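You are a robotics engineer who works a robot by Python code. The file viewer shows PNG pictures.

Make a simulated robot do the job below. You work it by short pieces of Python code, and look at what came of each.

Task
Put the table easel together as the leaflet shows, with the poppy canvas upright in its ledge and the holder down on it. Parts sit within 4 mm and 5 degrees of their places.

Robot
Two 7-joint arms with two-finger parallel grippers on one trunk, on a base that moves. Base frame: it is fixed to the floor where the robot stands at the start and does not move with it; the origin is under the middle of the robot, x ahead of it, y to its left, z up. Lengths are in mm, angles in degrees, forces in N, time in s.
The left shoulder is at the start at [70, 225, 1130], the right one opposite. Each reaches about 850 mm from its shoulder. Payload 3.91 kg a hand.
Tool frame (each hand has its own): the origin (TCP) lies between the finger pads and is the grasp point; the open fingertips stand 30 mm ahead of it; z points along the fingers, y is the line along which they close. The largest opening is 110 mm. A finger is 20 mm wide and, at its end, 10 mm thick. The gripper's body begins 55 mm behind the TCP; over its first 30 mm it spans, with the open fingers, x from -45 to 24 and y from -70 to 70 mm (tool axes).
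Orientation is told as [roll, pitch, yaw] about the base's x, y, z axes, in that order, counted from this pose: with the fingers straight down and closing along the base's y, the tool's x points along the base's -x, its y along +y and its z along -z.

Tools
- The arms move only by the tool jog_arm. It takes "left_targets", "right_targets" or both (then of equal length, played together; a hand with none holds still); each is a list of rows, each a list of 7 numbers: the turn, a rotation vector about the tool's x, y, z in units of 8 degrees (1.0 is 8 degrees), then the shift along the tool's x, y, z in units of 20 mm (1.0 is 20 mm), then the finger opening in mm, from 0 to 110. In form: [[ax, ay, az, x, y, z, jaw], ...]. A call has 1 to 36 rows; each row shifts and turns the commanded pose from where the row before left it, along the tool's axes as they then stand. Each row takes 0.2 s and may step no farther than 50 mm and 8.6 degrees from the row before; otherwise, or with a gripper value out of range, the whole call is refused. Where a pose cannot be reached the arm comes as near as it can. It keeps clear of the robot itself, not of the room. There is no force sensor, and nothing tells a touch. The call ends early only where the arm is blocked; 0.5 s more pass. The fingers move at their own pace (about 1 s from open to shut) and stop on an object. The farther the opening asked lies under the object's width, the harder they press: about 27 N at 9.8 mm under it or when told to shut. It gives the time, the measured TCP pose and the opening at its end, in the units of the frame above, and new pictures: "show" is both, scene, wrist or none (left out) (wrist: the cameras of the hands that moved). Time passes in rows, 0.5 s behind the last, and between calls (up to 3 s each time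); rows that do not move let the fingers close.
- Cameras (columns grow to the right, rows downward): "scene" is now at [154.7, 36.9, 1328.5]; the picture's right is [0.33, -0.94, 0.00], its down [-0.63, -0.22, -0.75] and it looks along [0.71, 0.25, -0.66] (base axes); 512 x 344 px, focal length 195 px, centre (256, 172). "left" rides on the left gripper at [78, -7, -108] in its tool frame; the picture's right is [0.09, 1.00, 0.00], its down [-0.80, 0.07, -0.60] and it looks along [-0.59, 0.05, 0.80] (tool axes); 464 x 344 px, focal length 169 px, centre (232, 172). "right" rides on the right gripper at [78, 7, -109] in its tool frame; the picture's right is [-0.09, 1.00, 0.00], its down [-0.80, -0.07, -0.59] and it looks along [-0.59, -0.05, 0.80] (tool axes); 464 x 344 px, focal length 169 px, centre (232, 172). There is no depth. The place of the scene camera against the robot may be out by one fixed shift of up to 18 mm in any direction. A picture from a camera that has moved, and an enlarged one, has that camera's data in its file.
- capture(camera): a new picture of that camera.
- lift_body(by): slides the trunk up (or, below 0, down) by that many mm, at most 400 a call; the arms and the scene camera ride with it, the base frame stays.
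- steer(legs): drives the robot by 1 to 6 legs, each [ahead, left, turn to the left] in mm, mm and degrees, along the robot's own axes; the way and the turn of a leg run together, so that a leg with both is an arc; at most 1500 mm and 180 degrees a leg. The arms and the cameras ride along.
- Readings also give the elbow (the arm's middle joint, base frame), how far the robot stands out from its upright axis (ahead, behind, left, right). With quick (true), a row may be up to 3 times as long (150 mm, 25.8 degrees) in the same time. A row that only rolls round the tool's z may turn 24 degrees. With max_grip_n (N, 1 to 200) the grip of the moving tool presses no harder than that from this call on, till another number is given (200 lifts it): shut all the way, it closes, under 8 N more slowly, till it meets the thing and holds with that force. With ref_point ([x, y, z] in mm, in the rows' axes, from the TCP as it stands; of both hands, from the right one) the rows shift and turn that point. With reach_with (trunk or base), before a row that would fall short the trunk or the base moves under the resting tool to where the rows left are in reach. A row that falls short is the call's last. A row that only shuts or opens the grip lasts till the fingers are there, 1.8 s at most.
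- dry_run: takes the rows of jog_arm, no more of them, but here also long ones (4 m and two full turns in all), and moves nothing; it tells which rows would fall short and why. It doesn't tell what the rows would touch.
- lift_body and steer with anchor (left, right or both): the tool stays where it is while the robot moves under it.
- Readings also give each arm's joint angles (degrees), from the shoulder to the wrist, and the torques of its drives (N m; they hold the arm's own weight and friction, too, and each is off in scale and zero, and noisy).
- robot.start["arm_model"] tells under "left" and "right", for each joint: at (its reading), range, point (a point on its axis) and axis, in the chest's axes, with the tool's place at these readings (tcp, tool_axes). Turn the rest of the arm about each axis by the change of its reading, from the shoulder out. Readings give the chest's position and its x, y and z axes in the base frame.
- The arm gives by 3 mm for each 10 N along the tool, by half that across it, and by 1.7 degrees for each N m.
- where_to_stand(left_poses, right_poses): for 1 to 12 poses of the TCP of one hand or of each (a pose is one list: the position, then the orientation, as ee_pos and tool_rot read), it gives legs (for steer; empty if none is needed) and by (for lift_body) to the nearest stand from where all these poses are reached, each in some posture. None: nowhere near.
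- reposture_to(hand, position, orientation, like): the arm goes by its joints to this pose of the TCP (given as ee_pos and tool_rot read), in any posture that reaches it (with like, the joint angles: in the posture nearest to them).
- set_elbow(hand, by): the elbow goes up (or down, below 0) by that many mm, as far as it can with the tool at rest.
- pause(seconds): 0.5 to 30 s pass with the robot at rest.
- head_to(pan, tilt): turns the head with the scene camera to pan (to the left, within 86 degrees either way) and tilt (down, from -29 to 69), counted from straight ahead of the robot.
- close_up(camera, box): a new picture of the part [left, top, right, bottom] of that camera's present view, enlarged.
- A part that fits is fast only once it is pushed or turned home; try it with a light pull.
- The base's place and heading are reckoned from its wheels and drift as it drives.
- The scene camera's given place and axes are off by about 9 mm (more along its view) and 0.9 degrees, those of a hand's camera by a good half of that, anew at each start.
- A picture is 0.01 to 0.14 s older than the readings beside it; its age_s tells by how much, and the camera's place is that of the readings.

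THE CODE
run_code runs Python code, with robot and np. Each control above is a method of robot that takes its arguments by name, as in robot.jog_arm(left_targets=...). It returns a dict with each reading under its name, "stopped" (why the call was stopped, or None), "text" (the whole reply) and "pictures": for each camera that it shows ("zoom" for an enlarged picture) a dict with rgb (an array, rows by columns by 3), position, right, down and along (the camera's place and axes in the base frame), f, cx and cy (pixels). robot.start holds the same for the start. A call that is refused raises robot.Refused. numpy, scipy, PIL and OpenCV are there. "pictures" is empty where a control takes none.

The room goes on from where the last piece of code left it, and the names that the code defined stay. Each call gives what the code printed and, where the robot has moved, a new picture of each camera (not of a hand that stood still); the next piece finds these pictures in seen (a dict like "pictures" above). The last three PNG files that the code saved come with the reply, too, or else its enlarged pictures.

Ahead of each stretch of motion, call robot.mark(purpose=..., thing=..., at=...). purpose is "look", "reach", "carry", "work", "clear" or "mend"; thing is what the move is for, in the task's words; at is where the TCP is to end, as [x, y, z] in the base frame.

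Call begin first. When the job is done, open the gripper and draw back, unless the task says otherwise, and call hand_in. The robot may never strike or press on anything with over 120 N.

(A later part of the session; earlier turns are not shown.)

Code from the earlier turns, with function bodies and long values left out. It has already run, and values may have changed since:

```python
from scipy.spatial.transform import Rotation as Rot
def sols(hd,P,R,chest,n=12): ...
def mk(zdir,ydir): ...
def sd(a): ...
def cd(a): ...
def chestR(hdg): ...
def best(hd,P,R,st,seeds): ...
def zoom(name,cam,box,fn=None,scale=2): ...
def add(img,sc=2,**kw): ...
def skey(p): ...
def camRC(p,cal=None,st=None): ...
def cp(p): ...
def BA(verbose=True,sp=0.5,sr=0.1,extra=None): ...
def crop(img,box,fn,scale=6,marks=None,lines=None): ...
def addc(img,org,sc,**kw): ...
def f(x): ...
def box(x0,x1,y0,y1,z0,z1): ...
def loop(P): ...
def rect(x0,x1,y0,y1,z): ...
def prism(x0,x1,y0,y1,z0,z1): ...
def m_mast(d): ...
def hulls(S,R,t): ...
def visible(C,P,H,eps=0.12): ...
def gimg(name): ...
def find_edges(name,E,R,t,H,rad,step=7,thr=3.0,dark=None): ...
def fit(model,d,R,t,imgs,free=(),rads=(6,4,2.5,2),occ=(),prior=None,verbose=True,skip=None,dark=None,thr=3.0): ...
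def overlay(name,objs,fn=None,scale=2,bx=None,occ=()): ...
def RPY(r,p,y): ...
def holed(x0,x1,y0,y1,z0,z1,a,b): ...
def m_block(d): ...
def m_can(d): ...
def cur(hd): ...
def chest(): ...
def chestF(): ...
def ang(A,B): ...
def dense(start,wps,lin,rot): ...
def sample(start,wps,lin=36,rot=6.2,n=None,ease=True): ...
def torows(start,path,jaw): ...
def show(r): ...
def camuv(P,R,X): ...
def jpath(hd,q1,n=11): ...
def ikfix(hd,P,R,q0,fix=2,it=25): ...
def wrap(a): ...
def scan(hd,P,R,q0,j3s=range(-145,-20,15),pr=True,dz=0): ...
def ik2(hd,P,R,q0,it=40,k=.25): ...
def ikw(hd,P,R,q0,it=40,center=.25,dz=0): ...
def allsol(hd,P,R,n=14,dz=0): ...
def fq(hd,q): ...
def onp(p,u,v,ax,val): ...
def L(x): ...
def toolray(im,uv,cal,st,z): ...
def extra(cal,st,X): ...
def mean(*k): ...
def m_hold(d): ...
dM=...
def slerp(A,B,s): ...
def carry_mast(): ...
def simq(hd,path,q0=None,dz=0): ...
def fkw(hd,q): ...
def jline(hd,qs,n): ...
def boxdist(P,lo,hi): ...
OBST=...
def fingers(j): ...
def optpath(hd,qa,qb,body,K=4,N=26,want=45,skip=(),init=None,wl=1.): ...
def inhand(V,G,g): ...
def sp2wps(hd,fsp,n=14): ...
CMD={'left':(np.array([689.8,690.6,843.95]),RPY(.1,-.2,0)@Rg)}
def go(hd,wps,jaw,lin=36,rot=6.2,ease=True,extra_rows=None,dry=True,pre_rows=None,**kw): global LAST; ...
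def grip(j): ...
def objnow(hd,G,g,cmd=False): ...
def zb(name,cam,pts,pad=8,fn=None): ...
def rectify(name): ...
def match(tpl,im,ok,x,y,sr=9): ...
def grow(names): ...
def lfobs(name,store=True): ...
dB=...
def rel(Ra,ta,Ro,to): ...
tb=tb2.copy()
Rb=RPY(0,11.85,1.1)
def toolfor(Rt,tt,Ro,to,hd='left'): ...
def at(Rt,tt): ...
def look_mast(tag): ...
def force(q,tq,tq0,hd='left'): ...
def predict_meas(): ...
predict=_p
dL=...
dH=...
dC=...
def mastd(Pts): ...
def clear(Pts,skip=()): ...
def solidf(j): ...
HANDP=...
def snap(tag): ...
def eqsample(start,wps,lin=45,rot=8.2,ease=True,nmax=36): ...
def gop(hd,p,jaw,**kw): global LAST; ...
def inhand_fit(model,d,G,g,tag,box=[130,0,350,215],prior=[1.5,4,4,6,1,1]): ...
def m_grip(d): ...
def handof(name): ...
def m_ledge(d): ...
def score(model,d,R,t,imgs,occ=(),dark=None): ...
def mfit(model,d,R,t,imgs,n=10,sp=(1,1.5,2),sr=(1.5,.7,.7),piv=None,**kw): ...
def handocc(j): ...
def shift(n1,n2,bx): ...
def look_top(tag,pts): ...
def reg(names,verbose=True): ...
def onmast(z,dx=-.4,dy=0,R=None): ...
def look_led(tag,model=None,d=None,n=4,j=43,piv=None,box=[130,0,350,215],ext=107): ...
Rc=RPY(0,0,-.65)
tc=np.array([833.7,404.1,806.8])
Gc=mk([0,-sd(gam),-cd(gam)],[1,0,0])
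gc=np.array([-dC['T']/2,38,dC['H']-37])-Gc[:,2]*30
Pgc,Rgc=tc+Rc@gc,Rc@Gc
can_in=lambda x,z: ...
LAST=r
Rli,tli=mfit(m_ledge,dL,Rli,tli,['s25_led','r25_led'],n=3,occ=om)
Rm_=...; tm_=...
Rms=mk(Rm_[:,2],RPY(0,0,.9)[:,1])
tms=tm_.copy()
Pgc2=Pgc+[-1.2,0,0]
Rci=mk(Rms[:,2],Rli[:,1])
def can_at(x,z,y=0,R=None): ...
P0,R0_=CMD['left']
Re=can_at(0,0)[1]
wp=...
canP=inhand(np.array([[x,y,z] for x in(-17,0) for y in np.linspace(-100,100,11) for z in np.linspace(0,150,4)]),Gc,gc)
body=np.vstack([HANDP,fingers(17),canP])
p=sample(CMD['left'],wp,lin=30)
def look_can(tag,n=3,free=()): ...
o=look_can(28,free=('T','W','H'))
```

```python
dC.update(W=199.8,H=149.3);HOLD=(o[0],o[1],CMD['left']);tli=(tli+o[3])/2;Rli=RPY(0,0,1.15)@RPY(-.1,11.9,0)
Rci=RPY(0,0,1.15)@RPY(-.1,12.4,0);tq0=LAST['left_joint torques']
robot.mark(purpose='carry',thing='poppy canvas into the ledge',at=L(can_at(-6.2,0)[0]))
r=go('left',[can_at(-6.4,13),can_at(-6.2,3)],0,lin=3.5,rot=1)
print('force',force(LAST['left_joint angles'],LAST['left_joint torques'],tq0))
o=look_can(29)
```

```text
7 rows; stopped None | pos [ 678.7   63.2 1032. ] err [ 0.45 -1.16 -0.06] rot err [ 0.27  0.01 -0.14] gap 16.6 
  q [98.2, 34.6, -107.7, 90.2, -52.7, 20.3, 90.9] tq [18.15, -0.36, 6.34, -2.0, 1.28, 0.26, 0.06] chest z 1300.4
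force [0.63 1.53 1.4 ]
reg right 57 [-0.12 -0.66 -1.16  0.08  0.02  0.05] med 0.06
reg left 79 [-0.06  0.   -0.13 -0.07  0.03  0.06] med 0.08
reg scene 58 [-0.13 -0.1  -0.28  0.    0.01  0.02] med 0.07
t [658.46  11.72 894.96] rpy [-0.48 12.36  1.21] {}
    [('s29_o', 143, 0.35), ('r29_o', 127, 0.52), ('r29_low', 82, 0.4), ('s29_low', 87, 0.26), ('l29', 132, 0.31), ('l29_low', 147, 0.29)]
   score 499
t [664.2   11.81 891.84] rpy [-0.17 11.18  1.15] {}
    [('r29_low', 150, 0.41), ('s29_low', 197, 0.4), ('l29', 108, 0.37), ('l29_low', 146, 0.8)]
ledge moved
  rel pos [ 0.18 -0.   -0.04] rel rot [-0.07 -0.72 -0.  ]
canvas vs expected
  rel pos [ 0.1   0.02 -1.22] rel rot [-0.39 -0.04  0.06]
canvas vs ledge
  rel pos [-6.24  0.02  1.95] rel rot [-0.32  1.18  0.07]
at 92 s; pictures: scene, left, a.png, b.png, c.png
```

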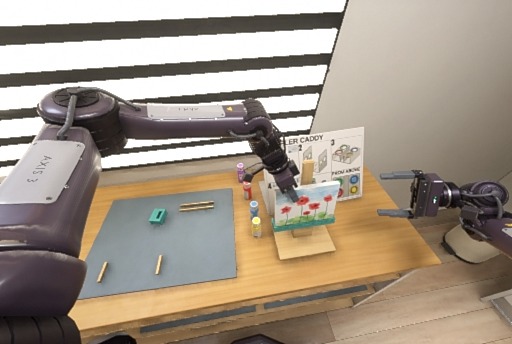

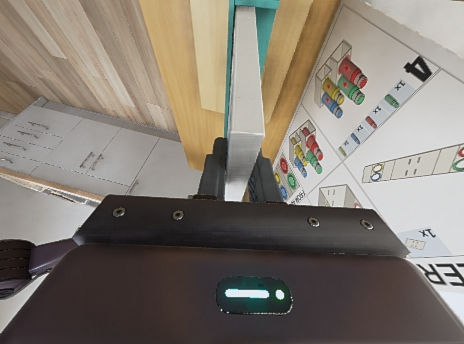

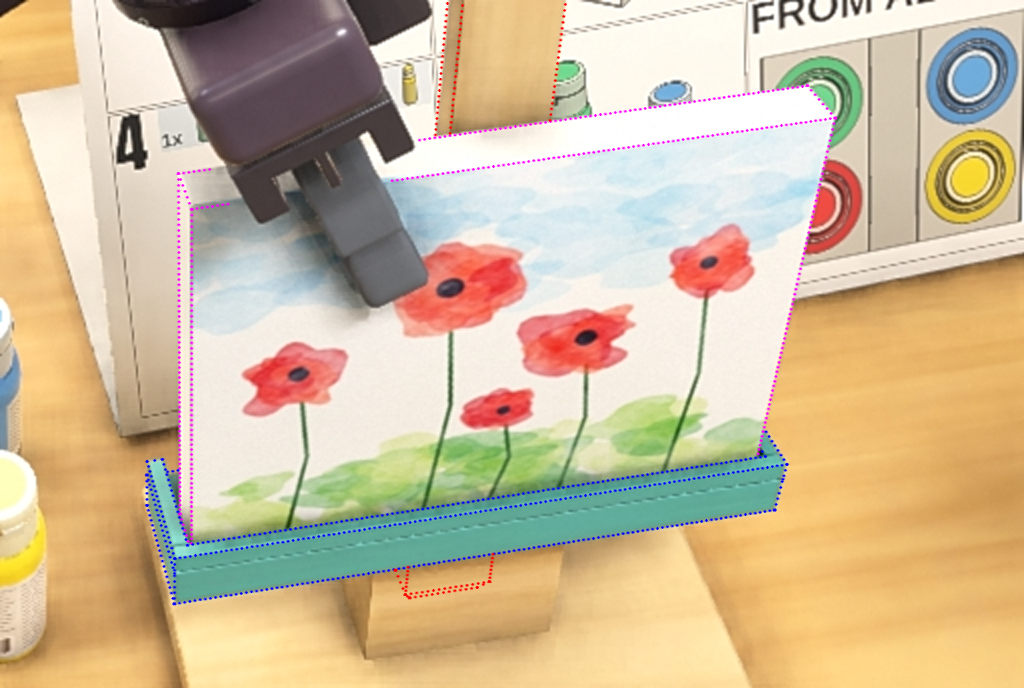

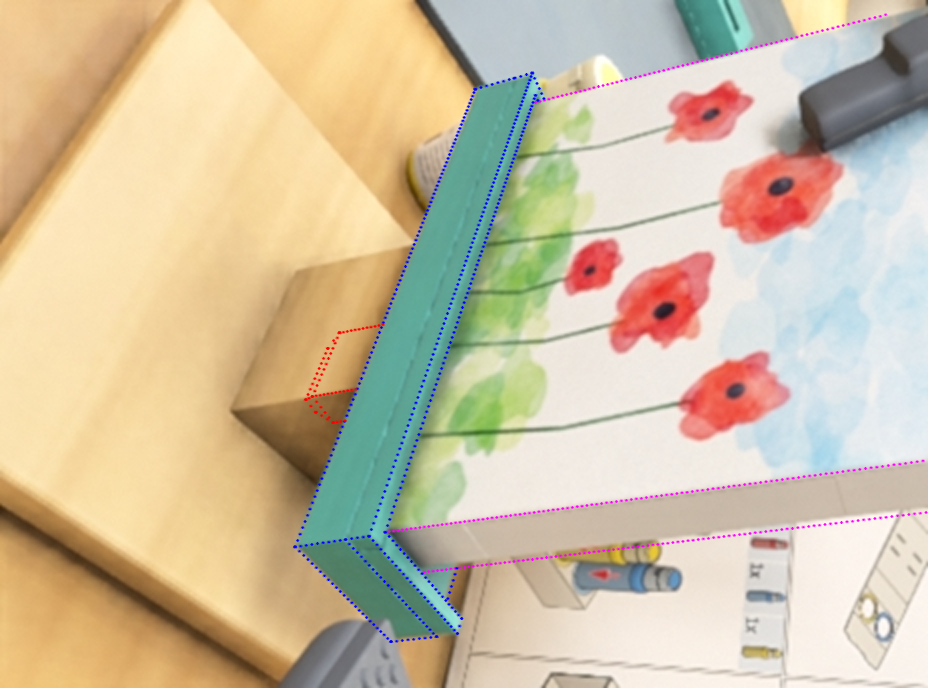

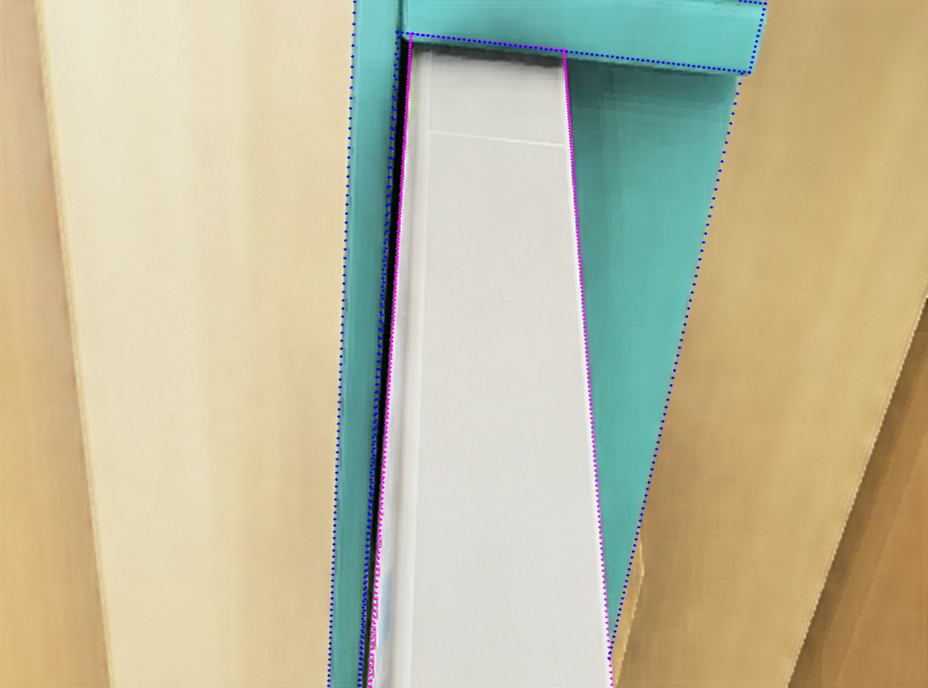

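```python
r=go('left',[can_at(-6.1,-0.6)],0,lin=2,rot=1)
print('force',force(LAST['left_joint angles'],LAST['left_joint torques'],tq0))
o=look_can(30)
Rh=RPY(0,0,-101.7);th=np.array([790.2,543.1,836.5])
for phi in(20,28,36):
  for nm,sy,qp,qt in(('A',-1,[59,73,-102,56,-39,48,20],[131,-5,-131,83,-61,23,-162]),('B',1,[70,74,-120,58,-27,50,-151],[124,-1,-121,80,-71,15,12])):
    Gh=mk([sd(phi),0,-cd(phi)],[0,sy,0]);gh=np.array([-6,0,-19+9.5*sd(phi)])-Gh[:,2]*30
    out=[]
    for P,R,q0 in((th+Rh@gh,Rh@Gh,qp),(tms+Rms@(gh+[0,0,300+30+15]),Rms@Gh,qt),(tms+Rms@(gh+[0,0,237]),Rms@Gh,qt)):
        q,ep,er=ikw('left',P,R,q0);out.append(fq('left',q)+('' if ep<1 else ' X%.0f'%ep))
    print(phi,nm,out)
```

```text
2 rows; stopped None | pos [ 679.4   63.7 1027.9] err [ 1.83 -0.64 -0.62] rot err [ 0.26  0.1  -0.18] gap 16.6 
  q [98.0, 34.4, -107.7, 89.9, -52.6, 20.3, 90.7] tq [17.0, -0.6, 5.8, -1.96, 1.0, 0.23, 0.0] chest z 1300.4
force [0.71 2.07 3.66]
reg scene 58 [-0.19 -0.08 -0.24  0.    0.02  0.03] med 0.05
reg left 80 [ 1.09  0.73  0.85 -0.09 -0.05  0.08] med 0.08
reg right 58 [-0.04 -0.54 -1.15  0.09  0.01  0.06] med 0.07
t [658.33  11.7  892.67] rpy [-0.42 12.37  1.26] {}
    [('s30_o', 139, 0.31), ('r30_o', 137, 0.73), ('r30_low', 89, 0.58), ('s30_low', 86, 0.16), ('l30', 83, 0.28), ('l30_low', 109, 0.29)]
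   score 444
t [664.16  11.52 892.21] rpy [-0.5  11.28  1.16] {}
    [('r30_low', 149, 0.41), ('s30_low', 194, 0.25), ('l30', 102, 0.26), ('l30_low', 149, 0.67)]
ledge moved
  rel pos [ 0.05 -0.3   0.31] rel rot [-0.4  -0.62  0.  ]
canvas vs expected
  rel pos [0.36 0.   0.11] rel rot [-0.34 -0.03  0.11]
canvas vs ledge
  rel pos [-5.8   0.3  -0.69] rel rot [0.06 1.09 0.11]
20 A ['[44, 63, -57, 40, -75, 14, 164](8)', '[114, -13, -147, 38, 84, 115, -172](0) X91', '[166, -23, -147, 103, 20, 47, -172](0) X224']
20 B ['[66, 68, -102, 51, -56, 34, 3](28)', '[134, -7, -142, 72, -48, 51, -164](5)', '[122, -3, -136, 77, -52, 34, -162](10)']
28 A ['[58, 58, -89, 28, -71, 42, 163](9)', '[114, -13, -147, 38, 84, 115, -172](0) X88', '[165, -23, -147, 101, 21, 53, -172](0) X225']
28 B ['[67, 65, -110, 43, -52, 49, 2](32)', '[135, -6, -138, 77, -54, 40, -164](8)', '[122, -3, -132, 81, -56, 24, -160](12)']
36 A ['[60, 52, -113, 17, -58, 72, 171](1)', '[116, -14, -147, 40, 84, 115, -172](0) X98', '[156, -23, -147, 88, 28, 73, -172](0) X245']
36 B ['[65, 61, -119, 35, -40, 67, 9](28)', '[136, -5, -134, 82, -58, 30, -162](10)', '[122, -4, -130, 85, -61, 14, -157](15)']
at 93 s; pictures: scene, a.png, b.png, c.png
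```

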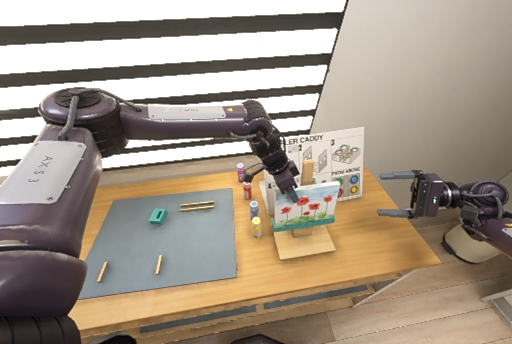

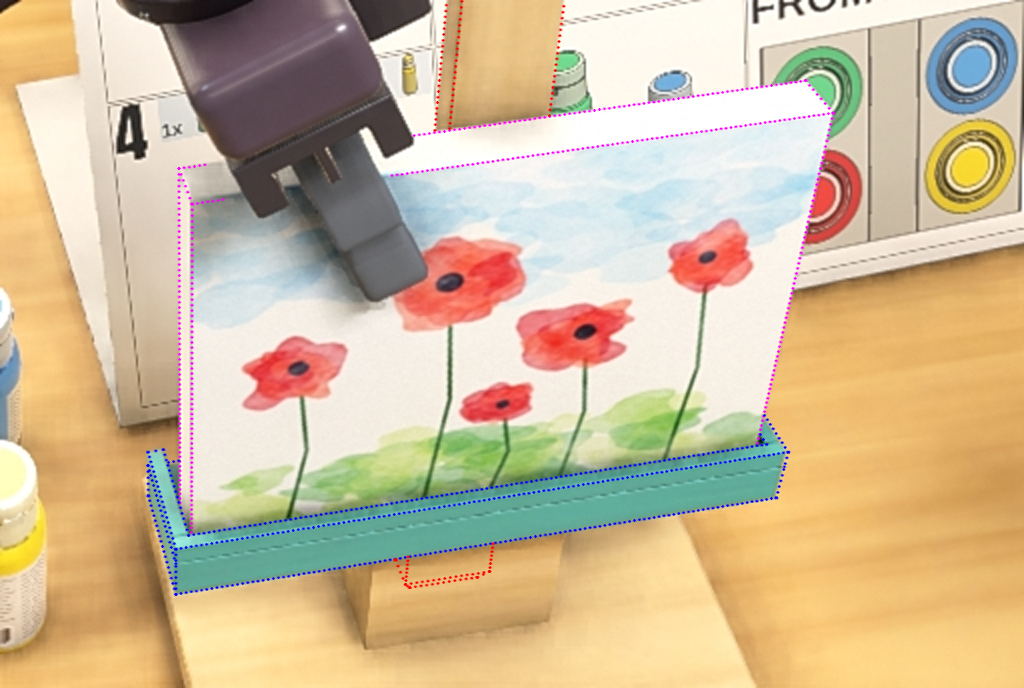

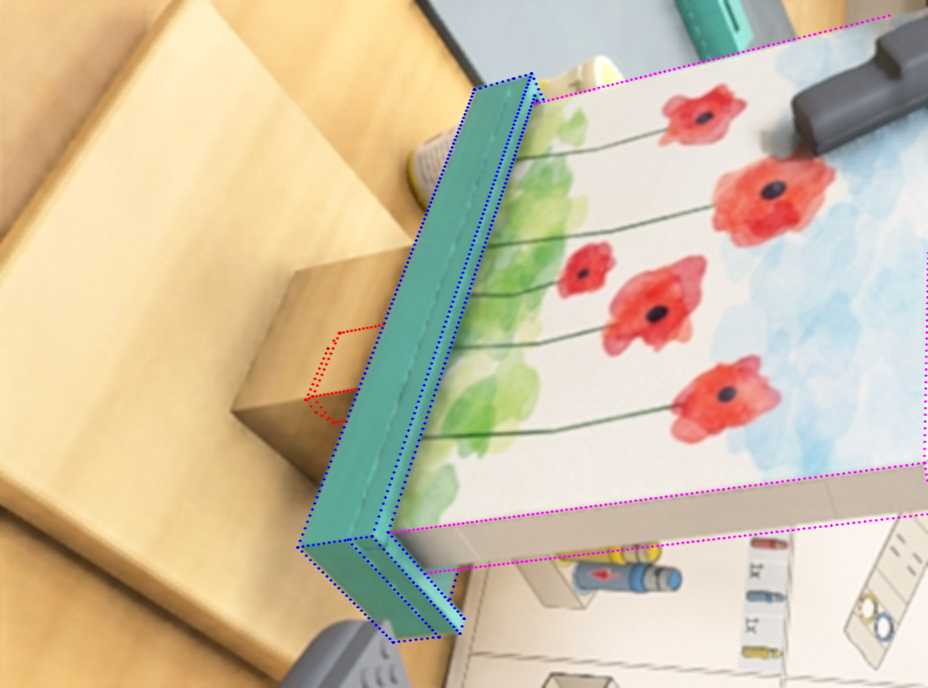

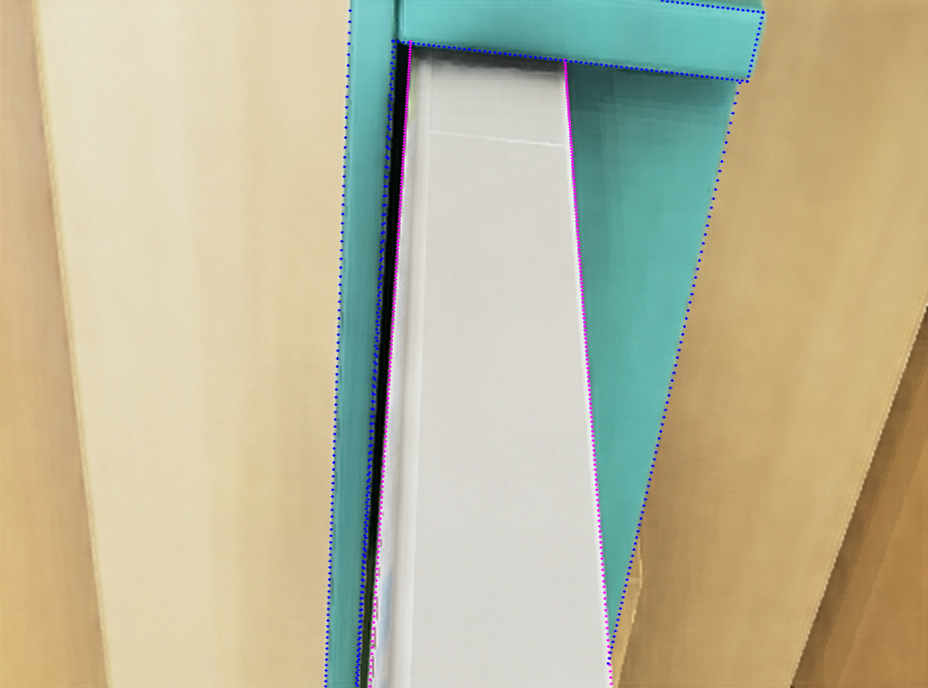

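```python
Rci_m,tci=o[0].copy(),o[1].copy()
phi=32;Gh=mk([sd(phi),0,-cd(phi)],[0,1,0]);gh=np.array([-3,0,-19+9.5*sd(phi)])-Gh[:,2]*30;print(gh)
Pgh,Rgh=th+Rh@gh,Rh@Gh;Pph=Pgh+[0,10,55]
def cand(Pts):return boxdist((Pts-tci)@Rci_m,[-17,-100,0],[0,100,150])
_clear1=clear
def clear(Pts,skip=()):
    d=_clear1(Pts,skip);return d if 'can' in skip else np.minimum(d,cand(Pts))
P0,R0_=CMD['left']
wp=[(P0+Rci@[0,22,55],R0_,.6),(np.array([720,230,1085.]),slerp(R0_,Rgh,.3)),(np.array([775,450,1000.]),slerp(R0_,Rgh,.8)),(Pph,Rgh)]
body=np.vstack([HANDP,fingers(76)]);p=sample(CMD['left'],wp,lin=42)
print([round(clear(P+np.vstack([HANDP,fingers(40 if i<5 else 76)])@R.T).min()) for i,(P,R) in enumerate(p)])
q=simq('left',p[::4]+[(Pgh,Rgh)])
holP=inhand(box(-29,14,-28,28,-30,0),Gh,gh);body=np.vstack([HANDP,solidf(56),holP])
qa,_,_=ikw('left',Pgh+[0,0,35],Rgh,q,center=0.02);Rth=Rms@Gh;qb,_,_=ikw('left',tms+Rms@(gh+[0,0,300+30+28]),Rth,[135,-6,-138,77,-54,40,-164]);print(fq('left',qa),fq('left',qb))
_oh=OBST.pop('holder',None)
fsp,cost=optpath('left',qa,qb,body,want=50,wl=.6,N=30);WH=sp2wps('left',fsp,12)
for s,(P,R) in zip(np.linspace(0,1,13),WH):print(np.round(P),fq('left',fsp(s)),round(clear(P+body@R.T).min()),np.round(Rot.from_matrix(R@Gh.T).as_euler('xyz',degrees=True)))
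down=[(tms+Rms@(gh+[0,0,z]),Rth) for z in(330,300,270,236)]
print(robot.dry_run(left_targets=torows(CMD['left'],p[1::2]+[(Pgh,Rgh)]+WH+down,60))['text'])
```

```text
[-18.9    0.    11.48]
[10, 8, 12, 15, 24, 56, 98, 126, 146, 151, 142, 134, 126, 120, 93, 65, 44, 34]
[ 679.   65. 1039.] [99, 35, -108, 90, -53, 21, 91](31) 0.0 0.0
[ 701.  137. 1084.] [106, 47, -109, 96, -58, 26, 84](26) 0.0 0.0
[ 738.  302. 1072.] [112, 70, -116, 98, -65, 30, 55](19) 0.0 0.0
[ 774.  445. 1003.] [106, 78, -122, 81, -66, 35, 23](18) 0.0 0.0
[793. 561. 913.] [87, 71, -127, 53, -54, 54, 5](20) 0.0 0.0
[794. 562. 848.] [70, 64, -122, 43, -40, 58, 11](25) 0.0 0.0
[78, 68, -123, 48, -48, 56, 7](24) [137, -6, -137, 78, -56, 37, -164](8)
[794. 562. 883.] [78, 68, -123, 48, -48, 56, 7](24) 34 [   0.   -0. -102.]
[796. 521. 919.] [88, 70, -124, 57, -54, 52, -11](23) 56 [  10.   -0. -119.]
[794. 477. 955.] [96, 71, -126, 65, -59, 48, -28](21) 78 [  20.    4. -137.]
[790. 430. 988.] [104, 70, -127, 72, -62, 44, -43](20) 66 [  27.   11. -156.]
[ 787.  379. 1018.] [109, 65, -127, 78, -64, 41, -57](20) 66 [  30.   20. -174.]
[ 783.  329. 1047.] [113, 59, -127, 82, -66, 38, -69](18) 70 [ 29.  29. 165.]
[ 777.  280. 1078.] [117, 52, -127, 84, -66, 37, -82](18) 93 [ 25.  37. 143.]
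[ 771.  234. 1110.] [121, 44, -127, 85, -67, 36, -95](17) 93 [ 16.  42. 117.]
[ 765.  190. 1144.] [126, 36, -128, 85, -67, 36, -108](17) 93 [ 4. 43. 89.]
[ 757.  147. 1175.] [130, 26, -129, 84, -66, 37, -122](18) 99 [-5. 38. 63.]
[ 747.  104. 1194.] [133, 16, -131, 82, -64, 37, -136](16) 66 [-9. 30. 40.]
[ 732.   58. 1198.] [135, 5, -134, 80, -60, 37, -150](13) 47 [-7. 20. 20.]
[ 712.   13. 1192.] [137, -6, -137, 78, -56, 37, -164](8) 32 [-0. 13.  1.]
every row is in reach
at 93 s; pictures: scene
```

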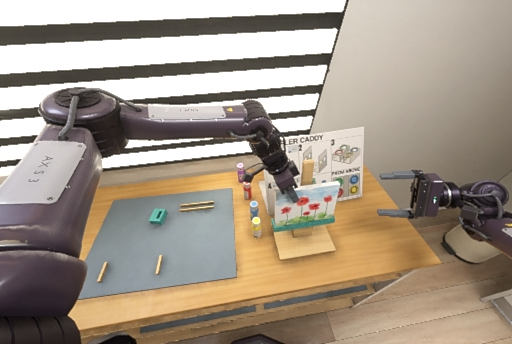

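```python
OBST['holder']=_oh
robot.mark(purpose='clear',thing='poppy canvas',at=L(wp[0][0]))
r=robot.jog_arm(left_targets=grip(40));LAST=r;print(r['left_finger_gap'])
robot.mark(purpose='reach',thing='holder',at=L(Pgh))
wp[0]=(P0+Rci@[0,22,60],R0_,.5)
r=go('left',wp,lambda s:np.interp(s,[0,.4,.8,1],[40,40,76,76]),lin=42)
zoom('l31','left',[150,20,330,215]);zoom('s31_parts','scene',[115,180,201,238]);snap(31)
def look_easel(tag):
    global Rms,tms
    pts=[tci+Rci_m@[x,y,z] for x in(-17,0) for y in(-107,107) for z in(-30,150)]
    zb(f's{tag}_o','scene',pts);zb(f'r{tag}_o','right',pts);zoom(f's{tag}_top','scene',[265,148,351,206]);zb(f'r{tag}_top','right',[tb+Rb[:,2]*150,tb+Rb[:,2]*270],pad=14)
    om=hulls(m_mast(dM)[1],Rms,tms);ol=hulls(m_ledge(dL)[1],Rli,tli);ob=hulls(m_block(dB)[1],Rb,tb)
    R1,t1=mfit(m_can,dC,Rci_m,tci,[f's{tag}_o',f'r{tag}_o',f's{tag}_top',f'r{tag}_top'],occ=om+ol,n=3,sp=(1,1,1),sr=(.5,.5,.5));ocn=hulls(m_can(dC)[1],R1,t1)
    _,R2,t2,_=fit(m_ledge,dL,Rli,tli,[f's{tag}_o',f'r{tag}_o'],rads=(4,3,2),occ=om+ocn)
    _,R3,t3,_=fit(m_mast,dM,Rms,tms,[f's{tag}_top',f'r{tag}_top'],rads=(4,3,2),occ=ocn+ol+ob,prior=[.3,.3,1,2,2,.5])
    for nm,a,b in(('canvas',R1,t1),('ledge',R2,t2),('mast',R3,t3)):print(nm,end='');rel(Rb,tb,a,b)
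    return R1,t1,R2,t2,R3,t3
E_=look_easel(31)
overlay('l31',[(m_hold,dH,Rh,th)],'a.png');overlay('s31_o',[(m_can,dC,*E_[:2]),(m_ledge,dL,*E_[2:4]),(m_mast,dM,*E_[4:])],'b.png');overlay('r31_top',[(m_can,dC,*E_[:2]),(m_mast,dM,*E_[4:])],'c.png');
```

```text
39.6
19 rows; stopped None | pos [795.5 570.1 904.6] err [ 1.47 -1.5   1.62] rot err [ 0.13  0.15 -0.01] gap 75.4 
  q [84.7, 70.5, -125.0, 50.0, -54.9, 54.8, 2.3] tq [11.78, 2.81, 3.46, -4.68, 0.0, 0.46, 0.09] chest z 1298.7
reg right 57 [ 0.12 -1.04 -0.15  0.04 -0.03 -0.  ] med 0.05
reg scene 76 [-0.2  -0.29  0.05 -0.    0.01  0.03] med 0.05
t [659.67  12.13 893.41] rpy [-0.05 11.71  0.95] {}
    [('s31_o', 164, 0.38), ('r31_o', 159, 0.75), ('s31_top', 156, 0.17), ('r31_top', 104, 0.39)]
   score 390
t [663.99  11.69 892.6 ] rpy [-0.03 10.78  1.18] {}
    [('s31_o', 166, 0.3), ('r31_o', 152, 0.25)]
t [649.68  10.87 827.31] rpy [-0.25 12.62  0.95] {}
    [('s31_top', 82, 0.31), ('r31_top', 106, 0.51)]
canvas  rel pos [-4.16  1.08 17.05] rel rot [-0.02 -0.14 -0.15]
ledge  rel pos [ 0.22  0.56 17.14] rel rot [-0.05 -1.07  0.08]
mast  rel pos [ -0.39   0.01 -49.7 ] rel rot [-0.22  0.77 -0.15]
at 98 s; pictures: scene, left, a.png, b.png, c.png
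```

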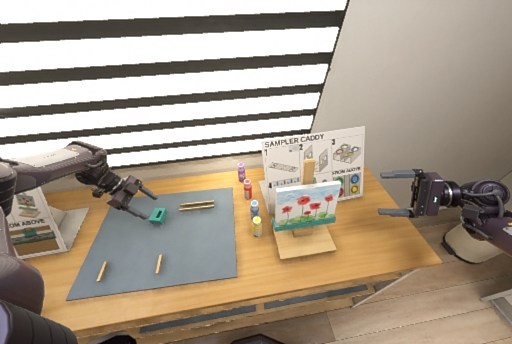

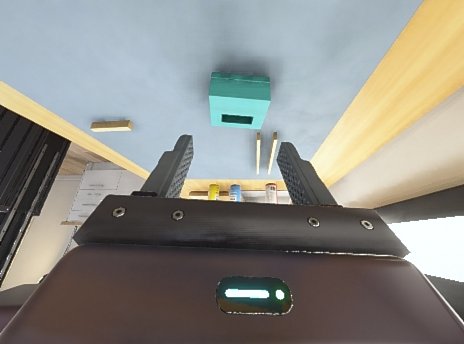

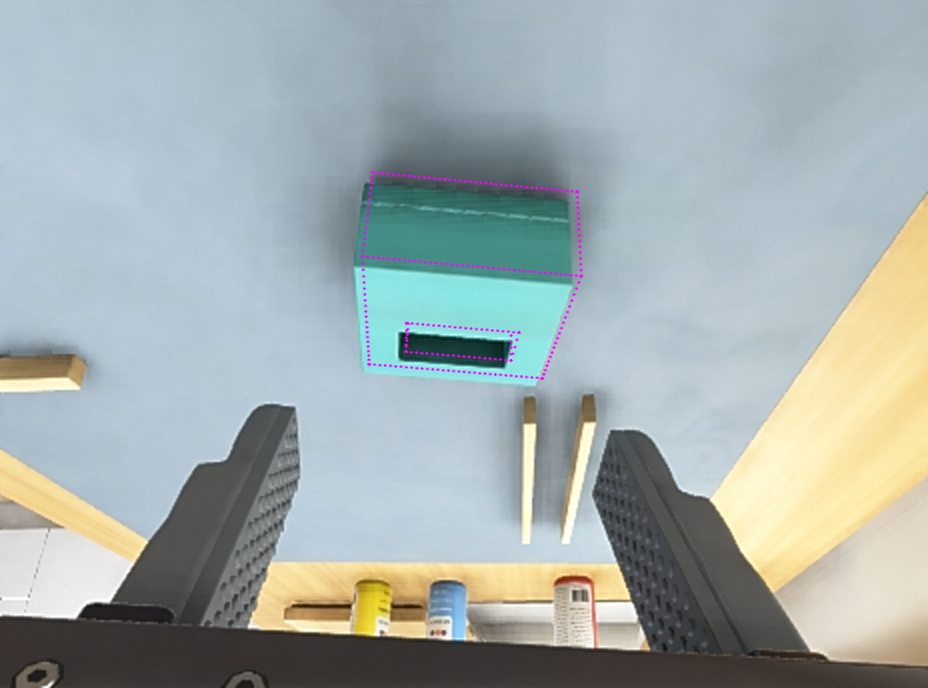

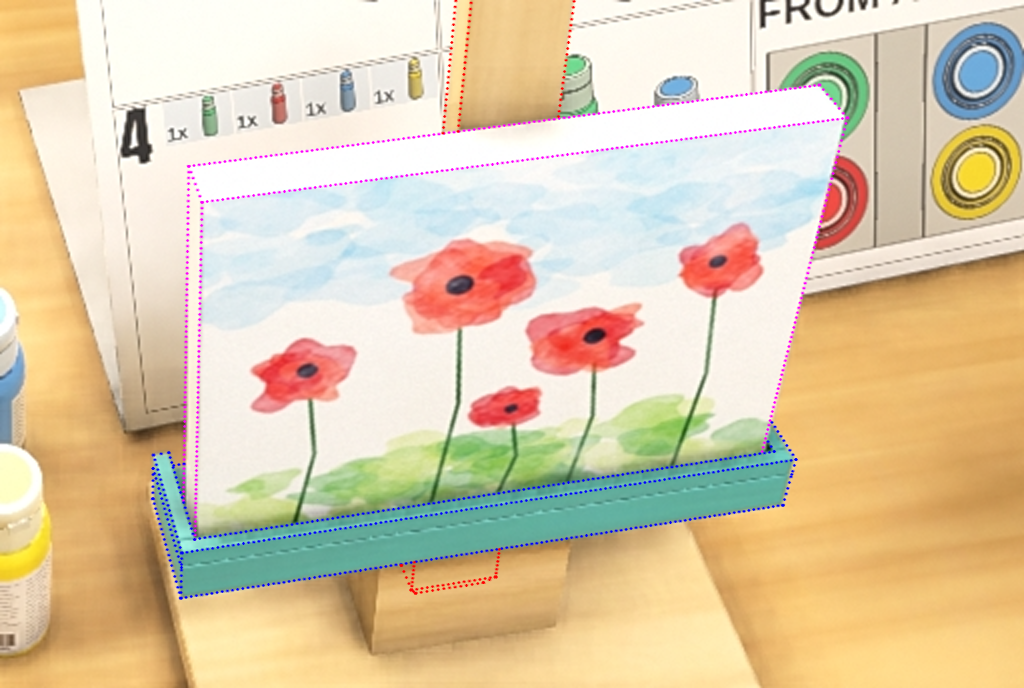

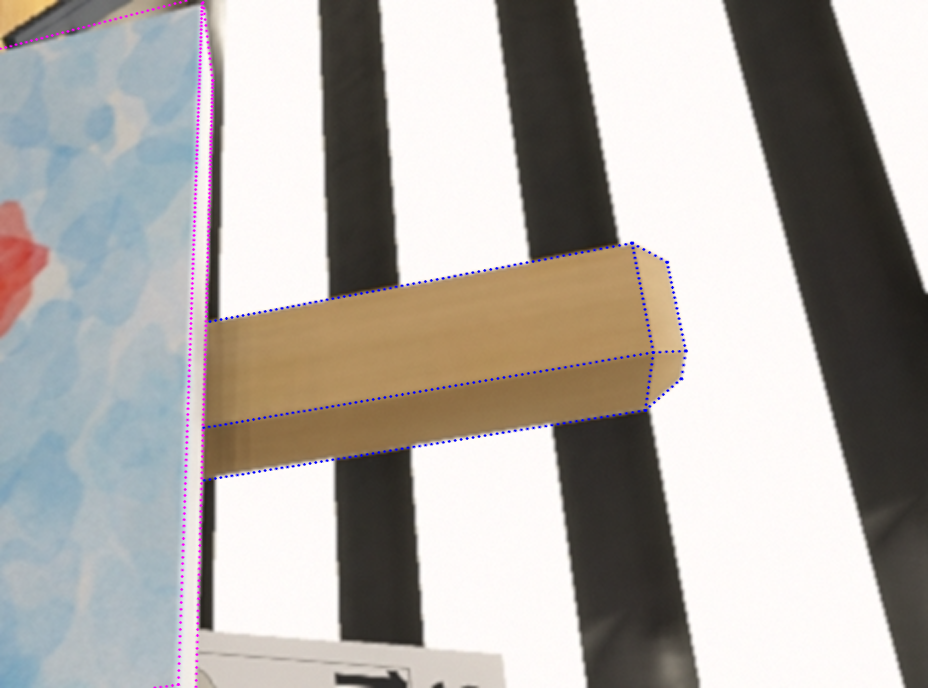

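```python
Rms=mk(E_[4][:,2],RPY(0,0,.9)[:,1]);tms=E_[5].copy()
_,R_,t_,_=fit(m_hold,dH,Rh,th,['l31'],rads=(8,6,4,2),prior=[3,3,3,.2,.2,.5])
P,R=cur('left');Pc,Rc_=CMD['left'];t_c=Pc+(t_-P);print('holder in the commanded frame',t_c,'vs',th)
_,Rs_,ts_,_=fit(m_hold,dH,Rh,th,['s31_parts'],rads=(3,2),prior=[2,2,.3,.2,.2,1])
if np.linalg.norm(t_c-th)<3:
    Pgh=(t_c*.7+th*.3)+Rh@gh
    r=go('left',[(Pgh,Rgh)],76,lin=16,extra_rows=grip(0))
    zoom('l32','left',[150,20,330,215])
    if 50<LAST['left_finger_gap']<58:
        robot.mark(purpose='carry',thing='holder',at=L(tms+Rms@(gh+[0,0,237])))
        r=go('left',[(Pgh+[0,0,25],Rgh)],0,lin=8)
        zoom('l33','left',[150,20,330,215]);Ro,to=objnow('left',Gh,gh)
        Ro,to=mfit(m_hold,dH,Ro,to,['l33'],n=4,occ=handocc(55),prior=[3,2,3,1,3,1]);P,R=cur('left');print(Ro.T@(P-to),gh,np.degrees(Rot.from_matrix(Ro.T@R@Gh.T).as_rotvec()))
        overlay('l33',[(m_hold,dH,Ro,to)],'a.png');print(shift('l32','l33',(200,200,270,270)))
```

```text
t [788.   542.33 838.87] rpy [  -0.02   -0.41 -101.58] {}
    [('l31', 90, 0.16)]
holder in the commanded frame [786.53 543.84 837.24] vs [790.2 543.1 836.5]
t [790.08 543.21 836.5 ] rpy [   0.01    0.05 -101.68] {}
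    [('s31_parts', 94, 0.1)]
at 98 s; pictures: none, as the robot has not moved
```

```python
Pgh=(t_c*.65+th*.35)+Rh@gh
r=go('left',[(Pgh,Rgh)],76,lin=16,extra_rows=grip(0))
zoom('l32','left',[150,20,330,215])
if 50<LAST['left_finger_gap']<58:
    robot.mark(purpose='carry',thing='holder',at=L(tms+Rms@(gh+[0,0,237])))
    r=go('left',[(Pgh+[0,0,25],Rgh)],0,lin=8)
    zoom('l33','left',[150,20,330,215]);Ro,to=objnow('left',Gh,gh)
    Ro,to=mfit(m_hold,dH,Ro,to,['l33'],n=4,occ=handocc(55),prior=[3,2,3,1,3,1]);P,R=cur('left');print(Ro.T@(P-to),gh,np.degrees(Rot.from_matrix(Ro.T@R@Gh.T).as_rotvec()))
    overlay('l33',[(m_hold,dH,Ro,to)],'a.png');print(shift('l32','l33',(200,200,270,270)))
```

```text
7 rows; stopped None | pos [791.6 561.1 848.7] err [-0.05 -0.98  0.24] rot err [-0.02 -0.08 -0.05] gap 55.2 
  q [71.1, 66.4, -118.8, 45.8, -43.7, 55.7, 8.1] tq [10.84, 7.2, 2.66, -4.29, 0.07, 0.52, 0.09] chest z 1298.7
6 rows; stopped None | pos [792.  560.2 875.9] err [ 0.35 -1.88  2.44] rot err [ 0.  -0.  -0.1] gap 55.2 
  q [77.2, 69.4, -120.2, 49.9, -49.2, 53.8, 5.6] tq [12.0, 4.49, 3.18, -4.65, 0.06, 0.61, 0.03] chest z 1298.7
t [788.54 541.79 863.82] rpy [  -0.12   -0.46 -101.44] {}
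    [('l33', 99, 0.15)]
   score 89
[-18.63  -0.29  12.23] [-18.9    0.    11.48] [ 0.12  0.46 -0.36]
[-0.02 -0.    0.99]
at 103 s; pictures: scene, left, a.png
```

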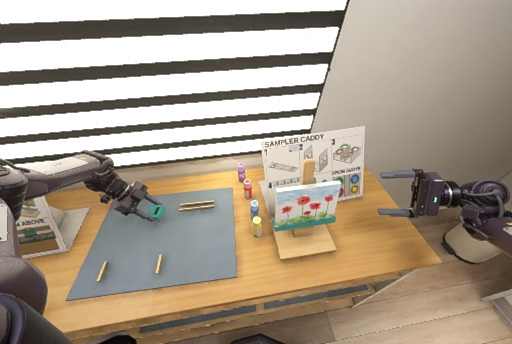

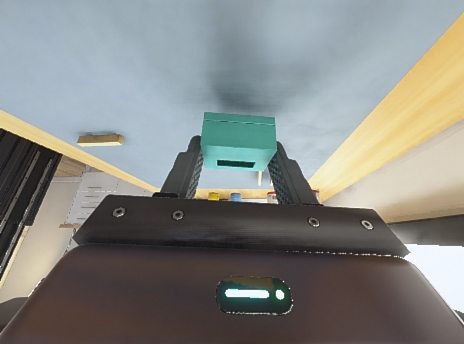

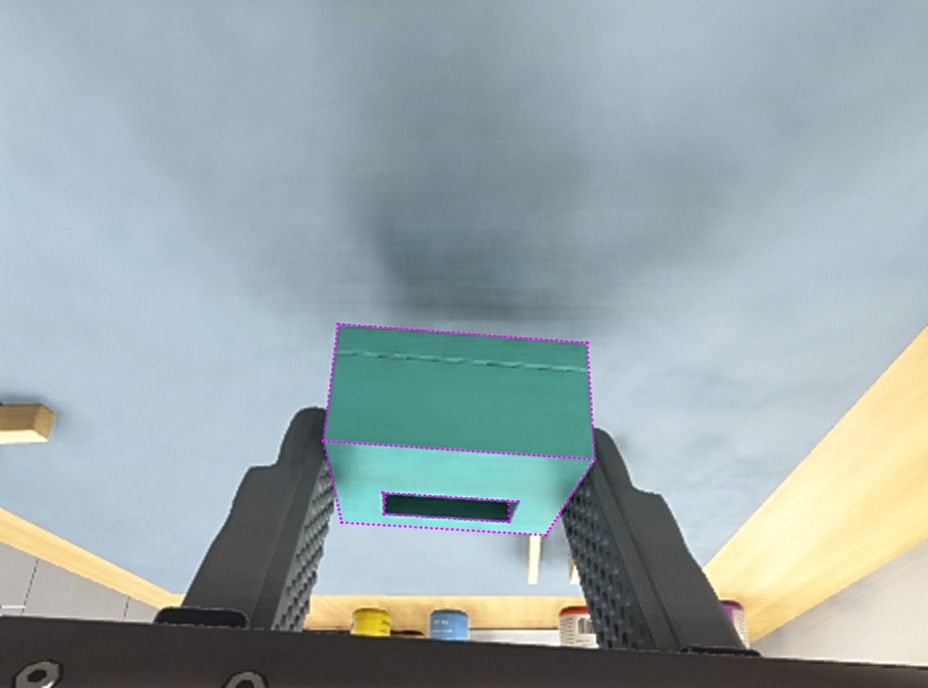

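```python
Rth=Rms@Gh
Wl=WH[1:-1]+[(tms+Rms@(gh+[0,3,300+30+24]),Rth),(tms+Rms@(gh+[0,0,300+30+9]),Rth)]
p=eqsample(CMD['left'],Wl,lin=30,rot=8.2);print(len(p))
r=gop('left',p,0)
def look_hold(tag,n=5):
    Ro,to=predict();pts=[to+Ro@[x,y,z] for x in(-30,14) for y in(-30,30) for z in(-60,10)]
    zoom(f's{tag}_lf','scene',[255,120,375,215]);zoom(f'r{tag}_lf','right',[160,105,310,215]);zb(f's{tag}_o','scene',pts);zb(f'r{tag}_o','right',pts,pad=10);zoom(f'l{tag}','left',[150,20,330,215]);zoom(f'l{tag}_lf','left',[0,0,464,205]);zb(f'r{tag}_m','right',[tb+Rb[:,2]*150,tb+Rb[:,2]*270],pad=14)
    reg([f's{tag}_lf',f'r{tag}_lf',f'l{tag}_lf',f'l{tag}']);oc=handocc(55.5);om=hulls(m_mast(dM)[1],Rms,tms);ocn=hulls(m_can(dC)[1],*E_[:2])
    ims=[f'l{tag}',f's{tag}_o',f'r{tag}_o']
    R1,t1=mfit(m_hold,dH,Ro,to,ims,occ=oc+om+ocn,n=n,sp=(1.2,1.2,1.2),sr=(.4,.4,.4))
    _,Rm_,tm_,_=fit(m_mast,dM,Rms,tms,ims+[f'r{tag}_m'],rads=(4,3,2),occ=oc+hulls(m_hold(dH)[1],R1,t1)+ocn,prior=[.3,.3,1,2,2,.5])
    print('mast top moved');rel(Rms,tms+Rms[:,2]*300,Rm_,tm_+Rm_[:,2]*300);print('part vs expected');rel(Ro,to,R1,t1);print('part vs mast');rel(Rm_,tm_,R1,t1)
    O=[(m_hold,dH,R1,t1),(m_mast,dM,Rm_,tm_),(m_can,dC,*E_[:2])];overlay(f's{tag}_o',O,'a.png',occ=oc);overlay(f'r{tag}_o',O,'b.png',occ=oc);overlay(f'l{tag}',O,'c.png',occ=oc)
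    return R1,t1,Rm_,tm_
if r:
    HOLD=(*objnow('left',Gh,gh+[.2,0,.5],cmd=True),CMD['left']);o=look_hold(34)
```

```text
35
35 rows; stopped None | pos [ 709.1   11.7 1172.3] err [ 1.35 -1.69 -1.15] rot err [ 0.16 -0.01  0.21] gap 55.2 
  q [135.1, -5.3, -135.5, 79.4, -56.5, 34.1, -162.5] tq [17.1, 6.67, 2.39, -9.04, -0.15, -0.17, 0.06] chest z 1299.3
reg scene 53 [ 0.14 -0.04 -0.38  0.01  0.    0.05] med 0.05
reg right 57 [-0.73 -0.25 -2.03  0.1   0.01  0.08] med 0.07
reg left 107 [ 0.51  0.33 -0.33 -0.07 -0.08  0.15] med 0.06
t [ 724.25   11.42 1158.47] rpy [ 0.29 12.46  1.6 ] {}
    [('l34', 98, 0.25), ('s34_o', 89, 0.26), ('r34_o', 118, 0.49)]
   score 226
t [649.71  10.86 827.18] rpy [-0.19 12.62  1.32] {}
    [('l34', 20, 0.37), ('s34_o', 56, 0.43), ('r34_o', 66, 0.48), ('r34_m', 93, 0.48)]
mast top moved
  rel pos [ 0.08  0.06 -0.12] rel rot [-0.01  0.01  0.41]
part vs expected
  rel pos [ 0.65 -2.18  0.94] rel rot [ 0.4  -0.15  0.68]
part vs mast
  rel pos [  0.34  -2.26 339.57] rel rot [ 0.42 -0.16  0.27]
at 111 s; pictures: scene, left, a.png, b.png, c.png
```

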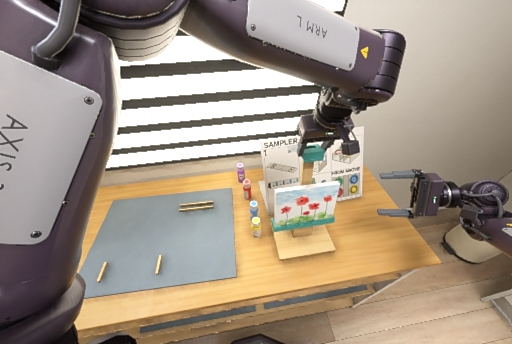

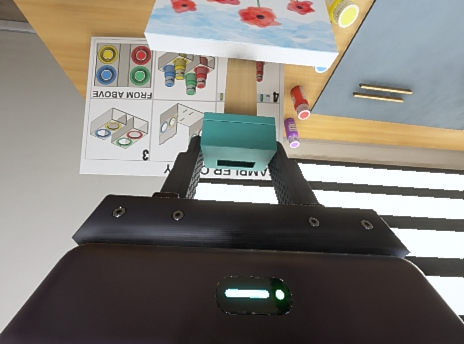

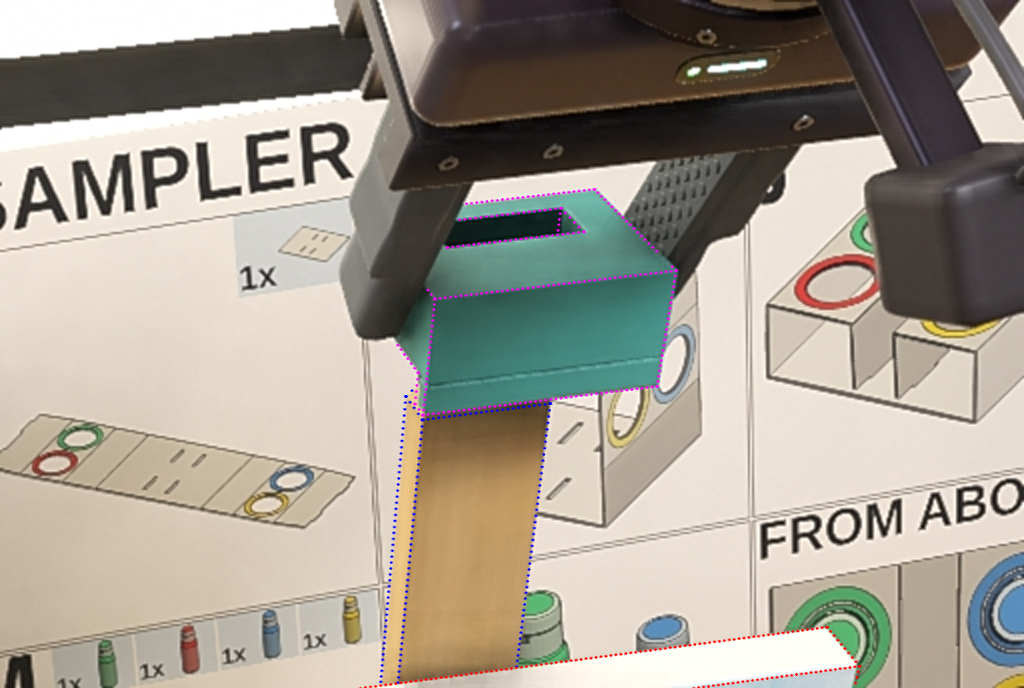

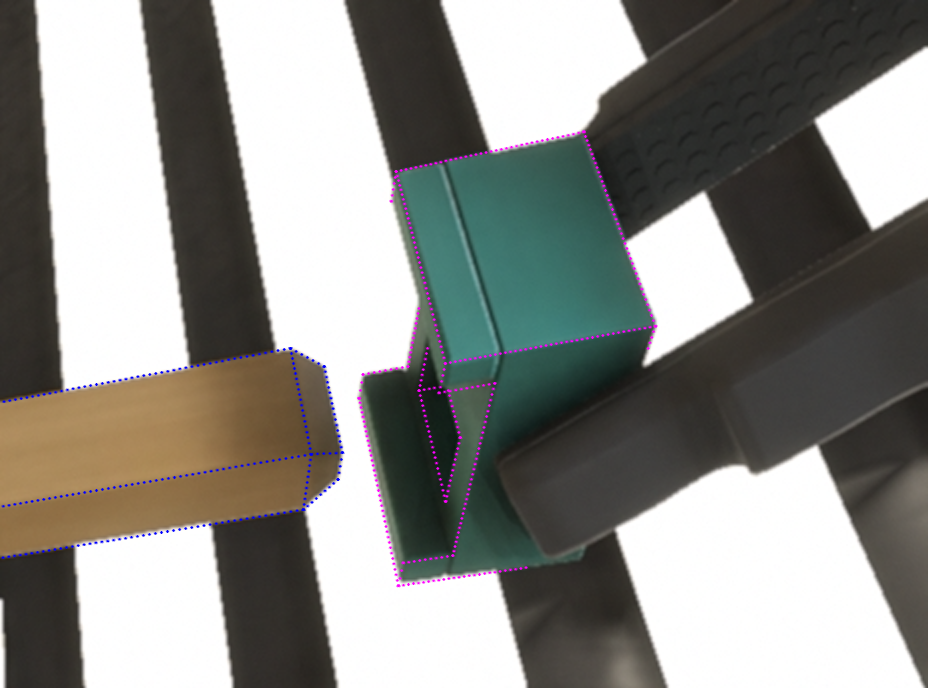

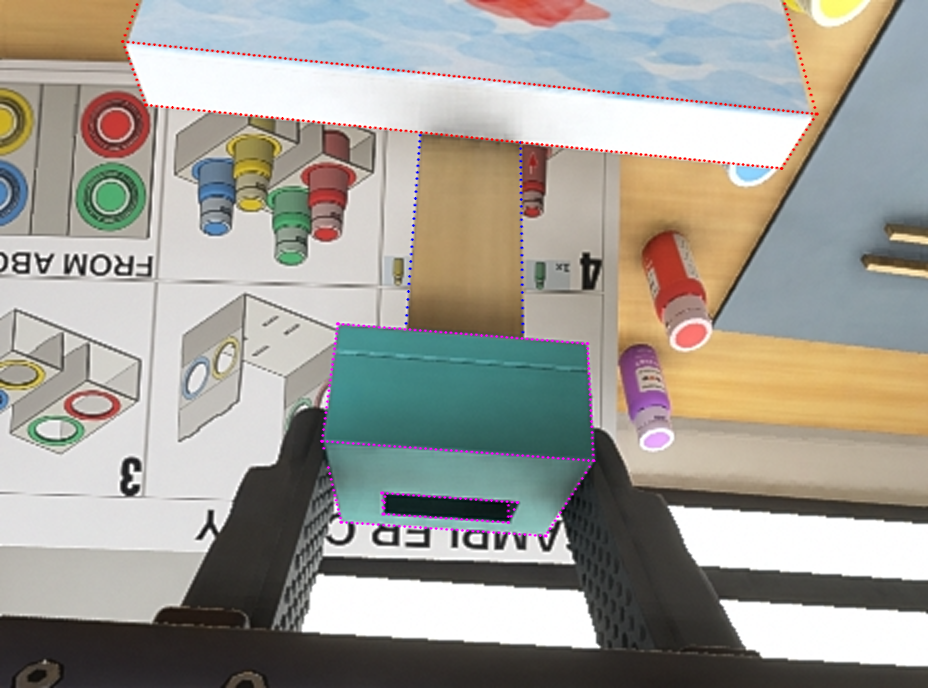

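```python
HOLD=(o[0],o[1],CMD['left']);tq0=LAST['left_joint torques']
Rms=mk(Rms[:,2],RPY(0,0,1.05)[:,1])
robot.mark(purpose='work',thing='holder down the mast',at=L(onmast(237)[0]))
r=go('left',[onmast(328,-.15),onmast(310,-.15),onmast(290,-.15,R=None)+(1.4,),onmast(251,-.15)+(1.6,)],0,lin=5,rot=1)
print('force',force(LAST['left_joint angles'],LAST['left_joint torques'],tq0))
o=look_hold(35,3)
```

```text
16 rows; stopped None | pos [ 687.    13.5 1085.7] err [-0.88 -1.62 -1.58] rot err [0.39 0.04 0.15] gap 55.2 
  q [127.3, -5.2, -135.6, 85.2, -52.6, 23.0, -155.8] tq [16.98, 6.28, 2.84, -7.68, -0.12, -0.21, 0.1] chest z 1299.3
force [ 2.85 -1.57 -0.81]
reg scene 36 [-0.16 -0.15 -0.27  0.    0.01  0.04] med 0.05
reg left 55 [ 0.72  0.06 -1.2  -0.   -0.09  0.09] med 0.08
reg right 57 [-0.53 -0.37 -1.8   0.1  -0.01  0.08] med 0.05
t [ 703.71   12.96 1072.24] rpy [-0.04 13.07  0.94] {}
    [('l35', 78, 0.3), ('s35_o', 46, 0.24), ('r35_o', 73, 0.53)]
   score 139
t [649.7   10.82 827.08] rpy [-0.37 12.54  0.7 ] {}
    [('l35', 12, 0.19), ('s35_o', 0, None), ('r35_o', 25, 0.2), ('r35_m', 25, 0.18)]
mast top moved
  rel pos [-0.3   0.28 -0.22] rel rot [-0.06 -0.07 -0.34]
part vs expected
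  rel pos [-0.59  0.09 -0.18] rel rot [ 0.22  0.45 -0.1 ]
part vs mast
  rel pos [ -0.5   -0.14 251.04] rel rot [0.28 0.52 0.23]
at 114 s; pictures: scene, left, a.png, b.png, c.png
```

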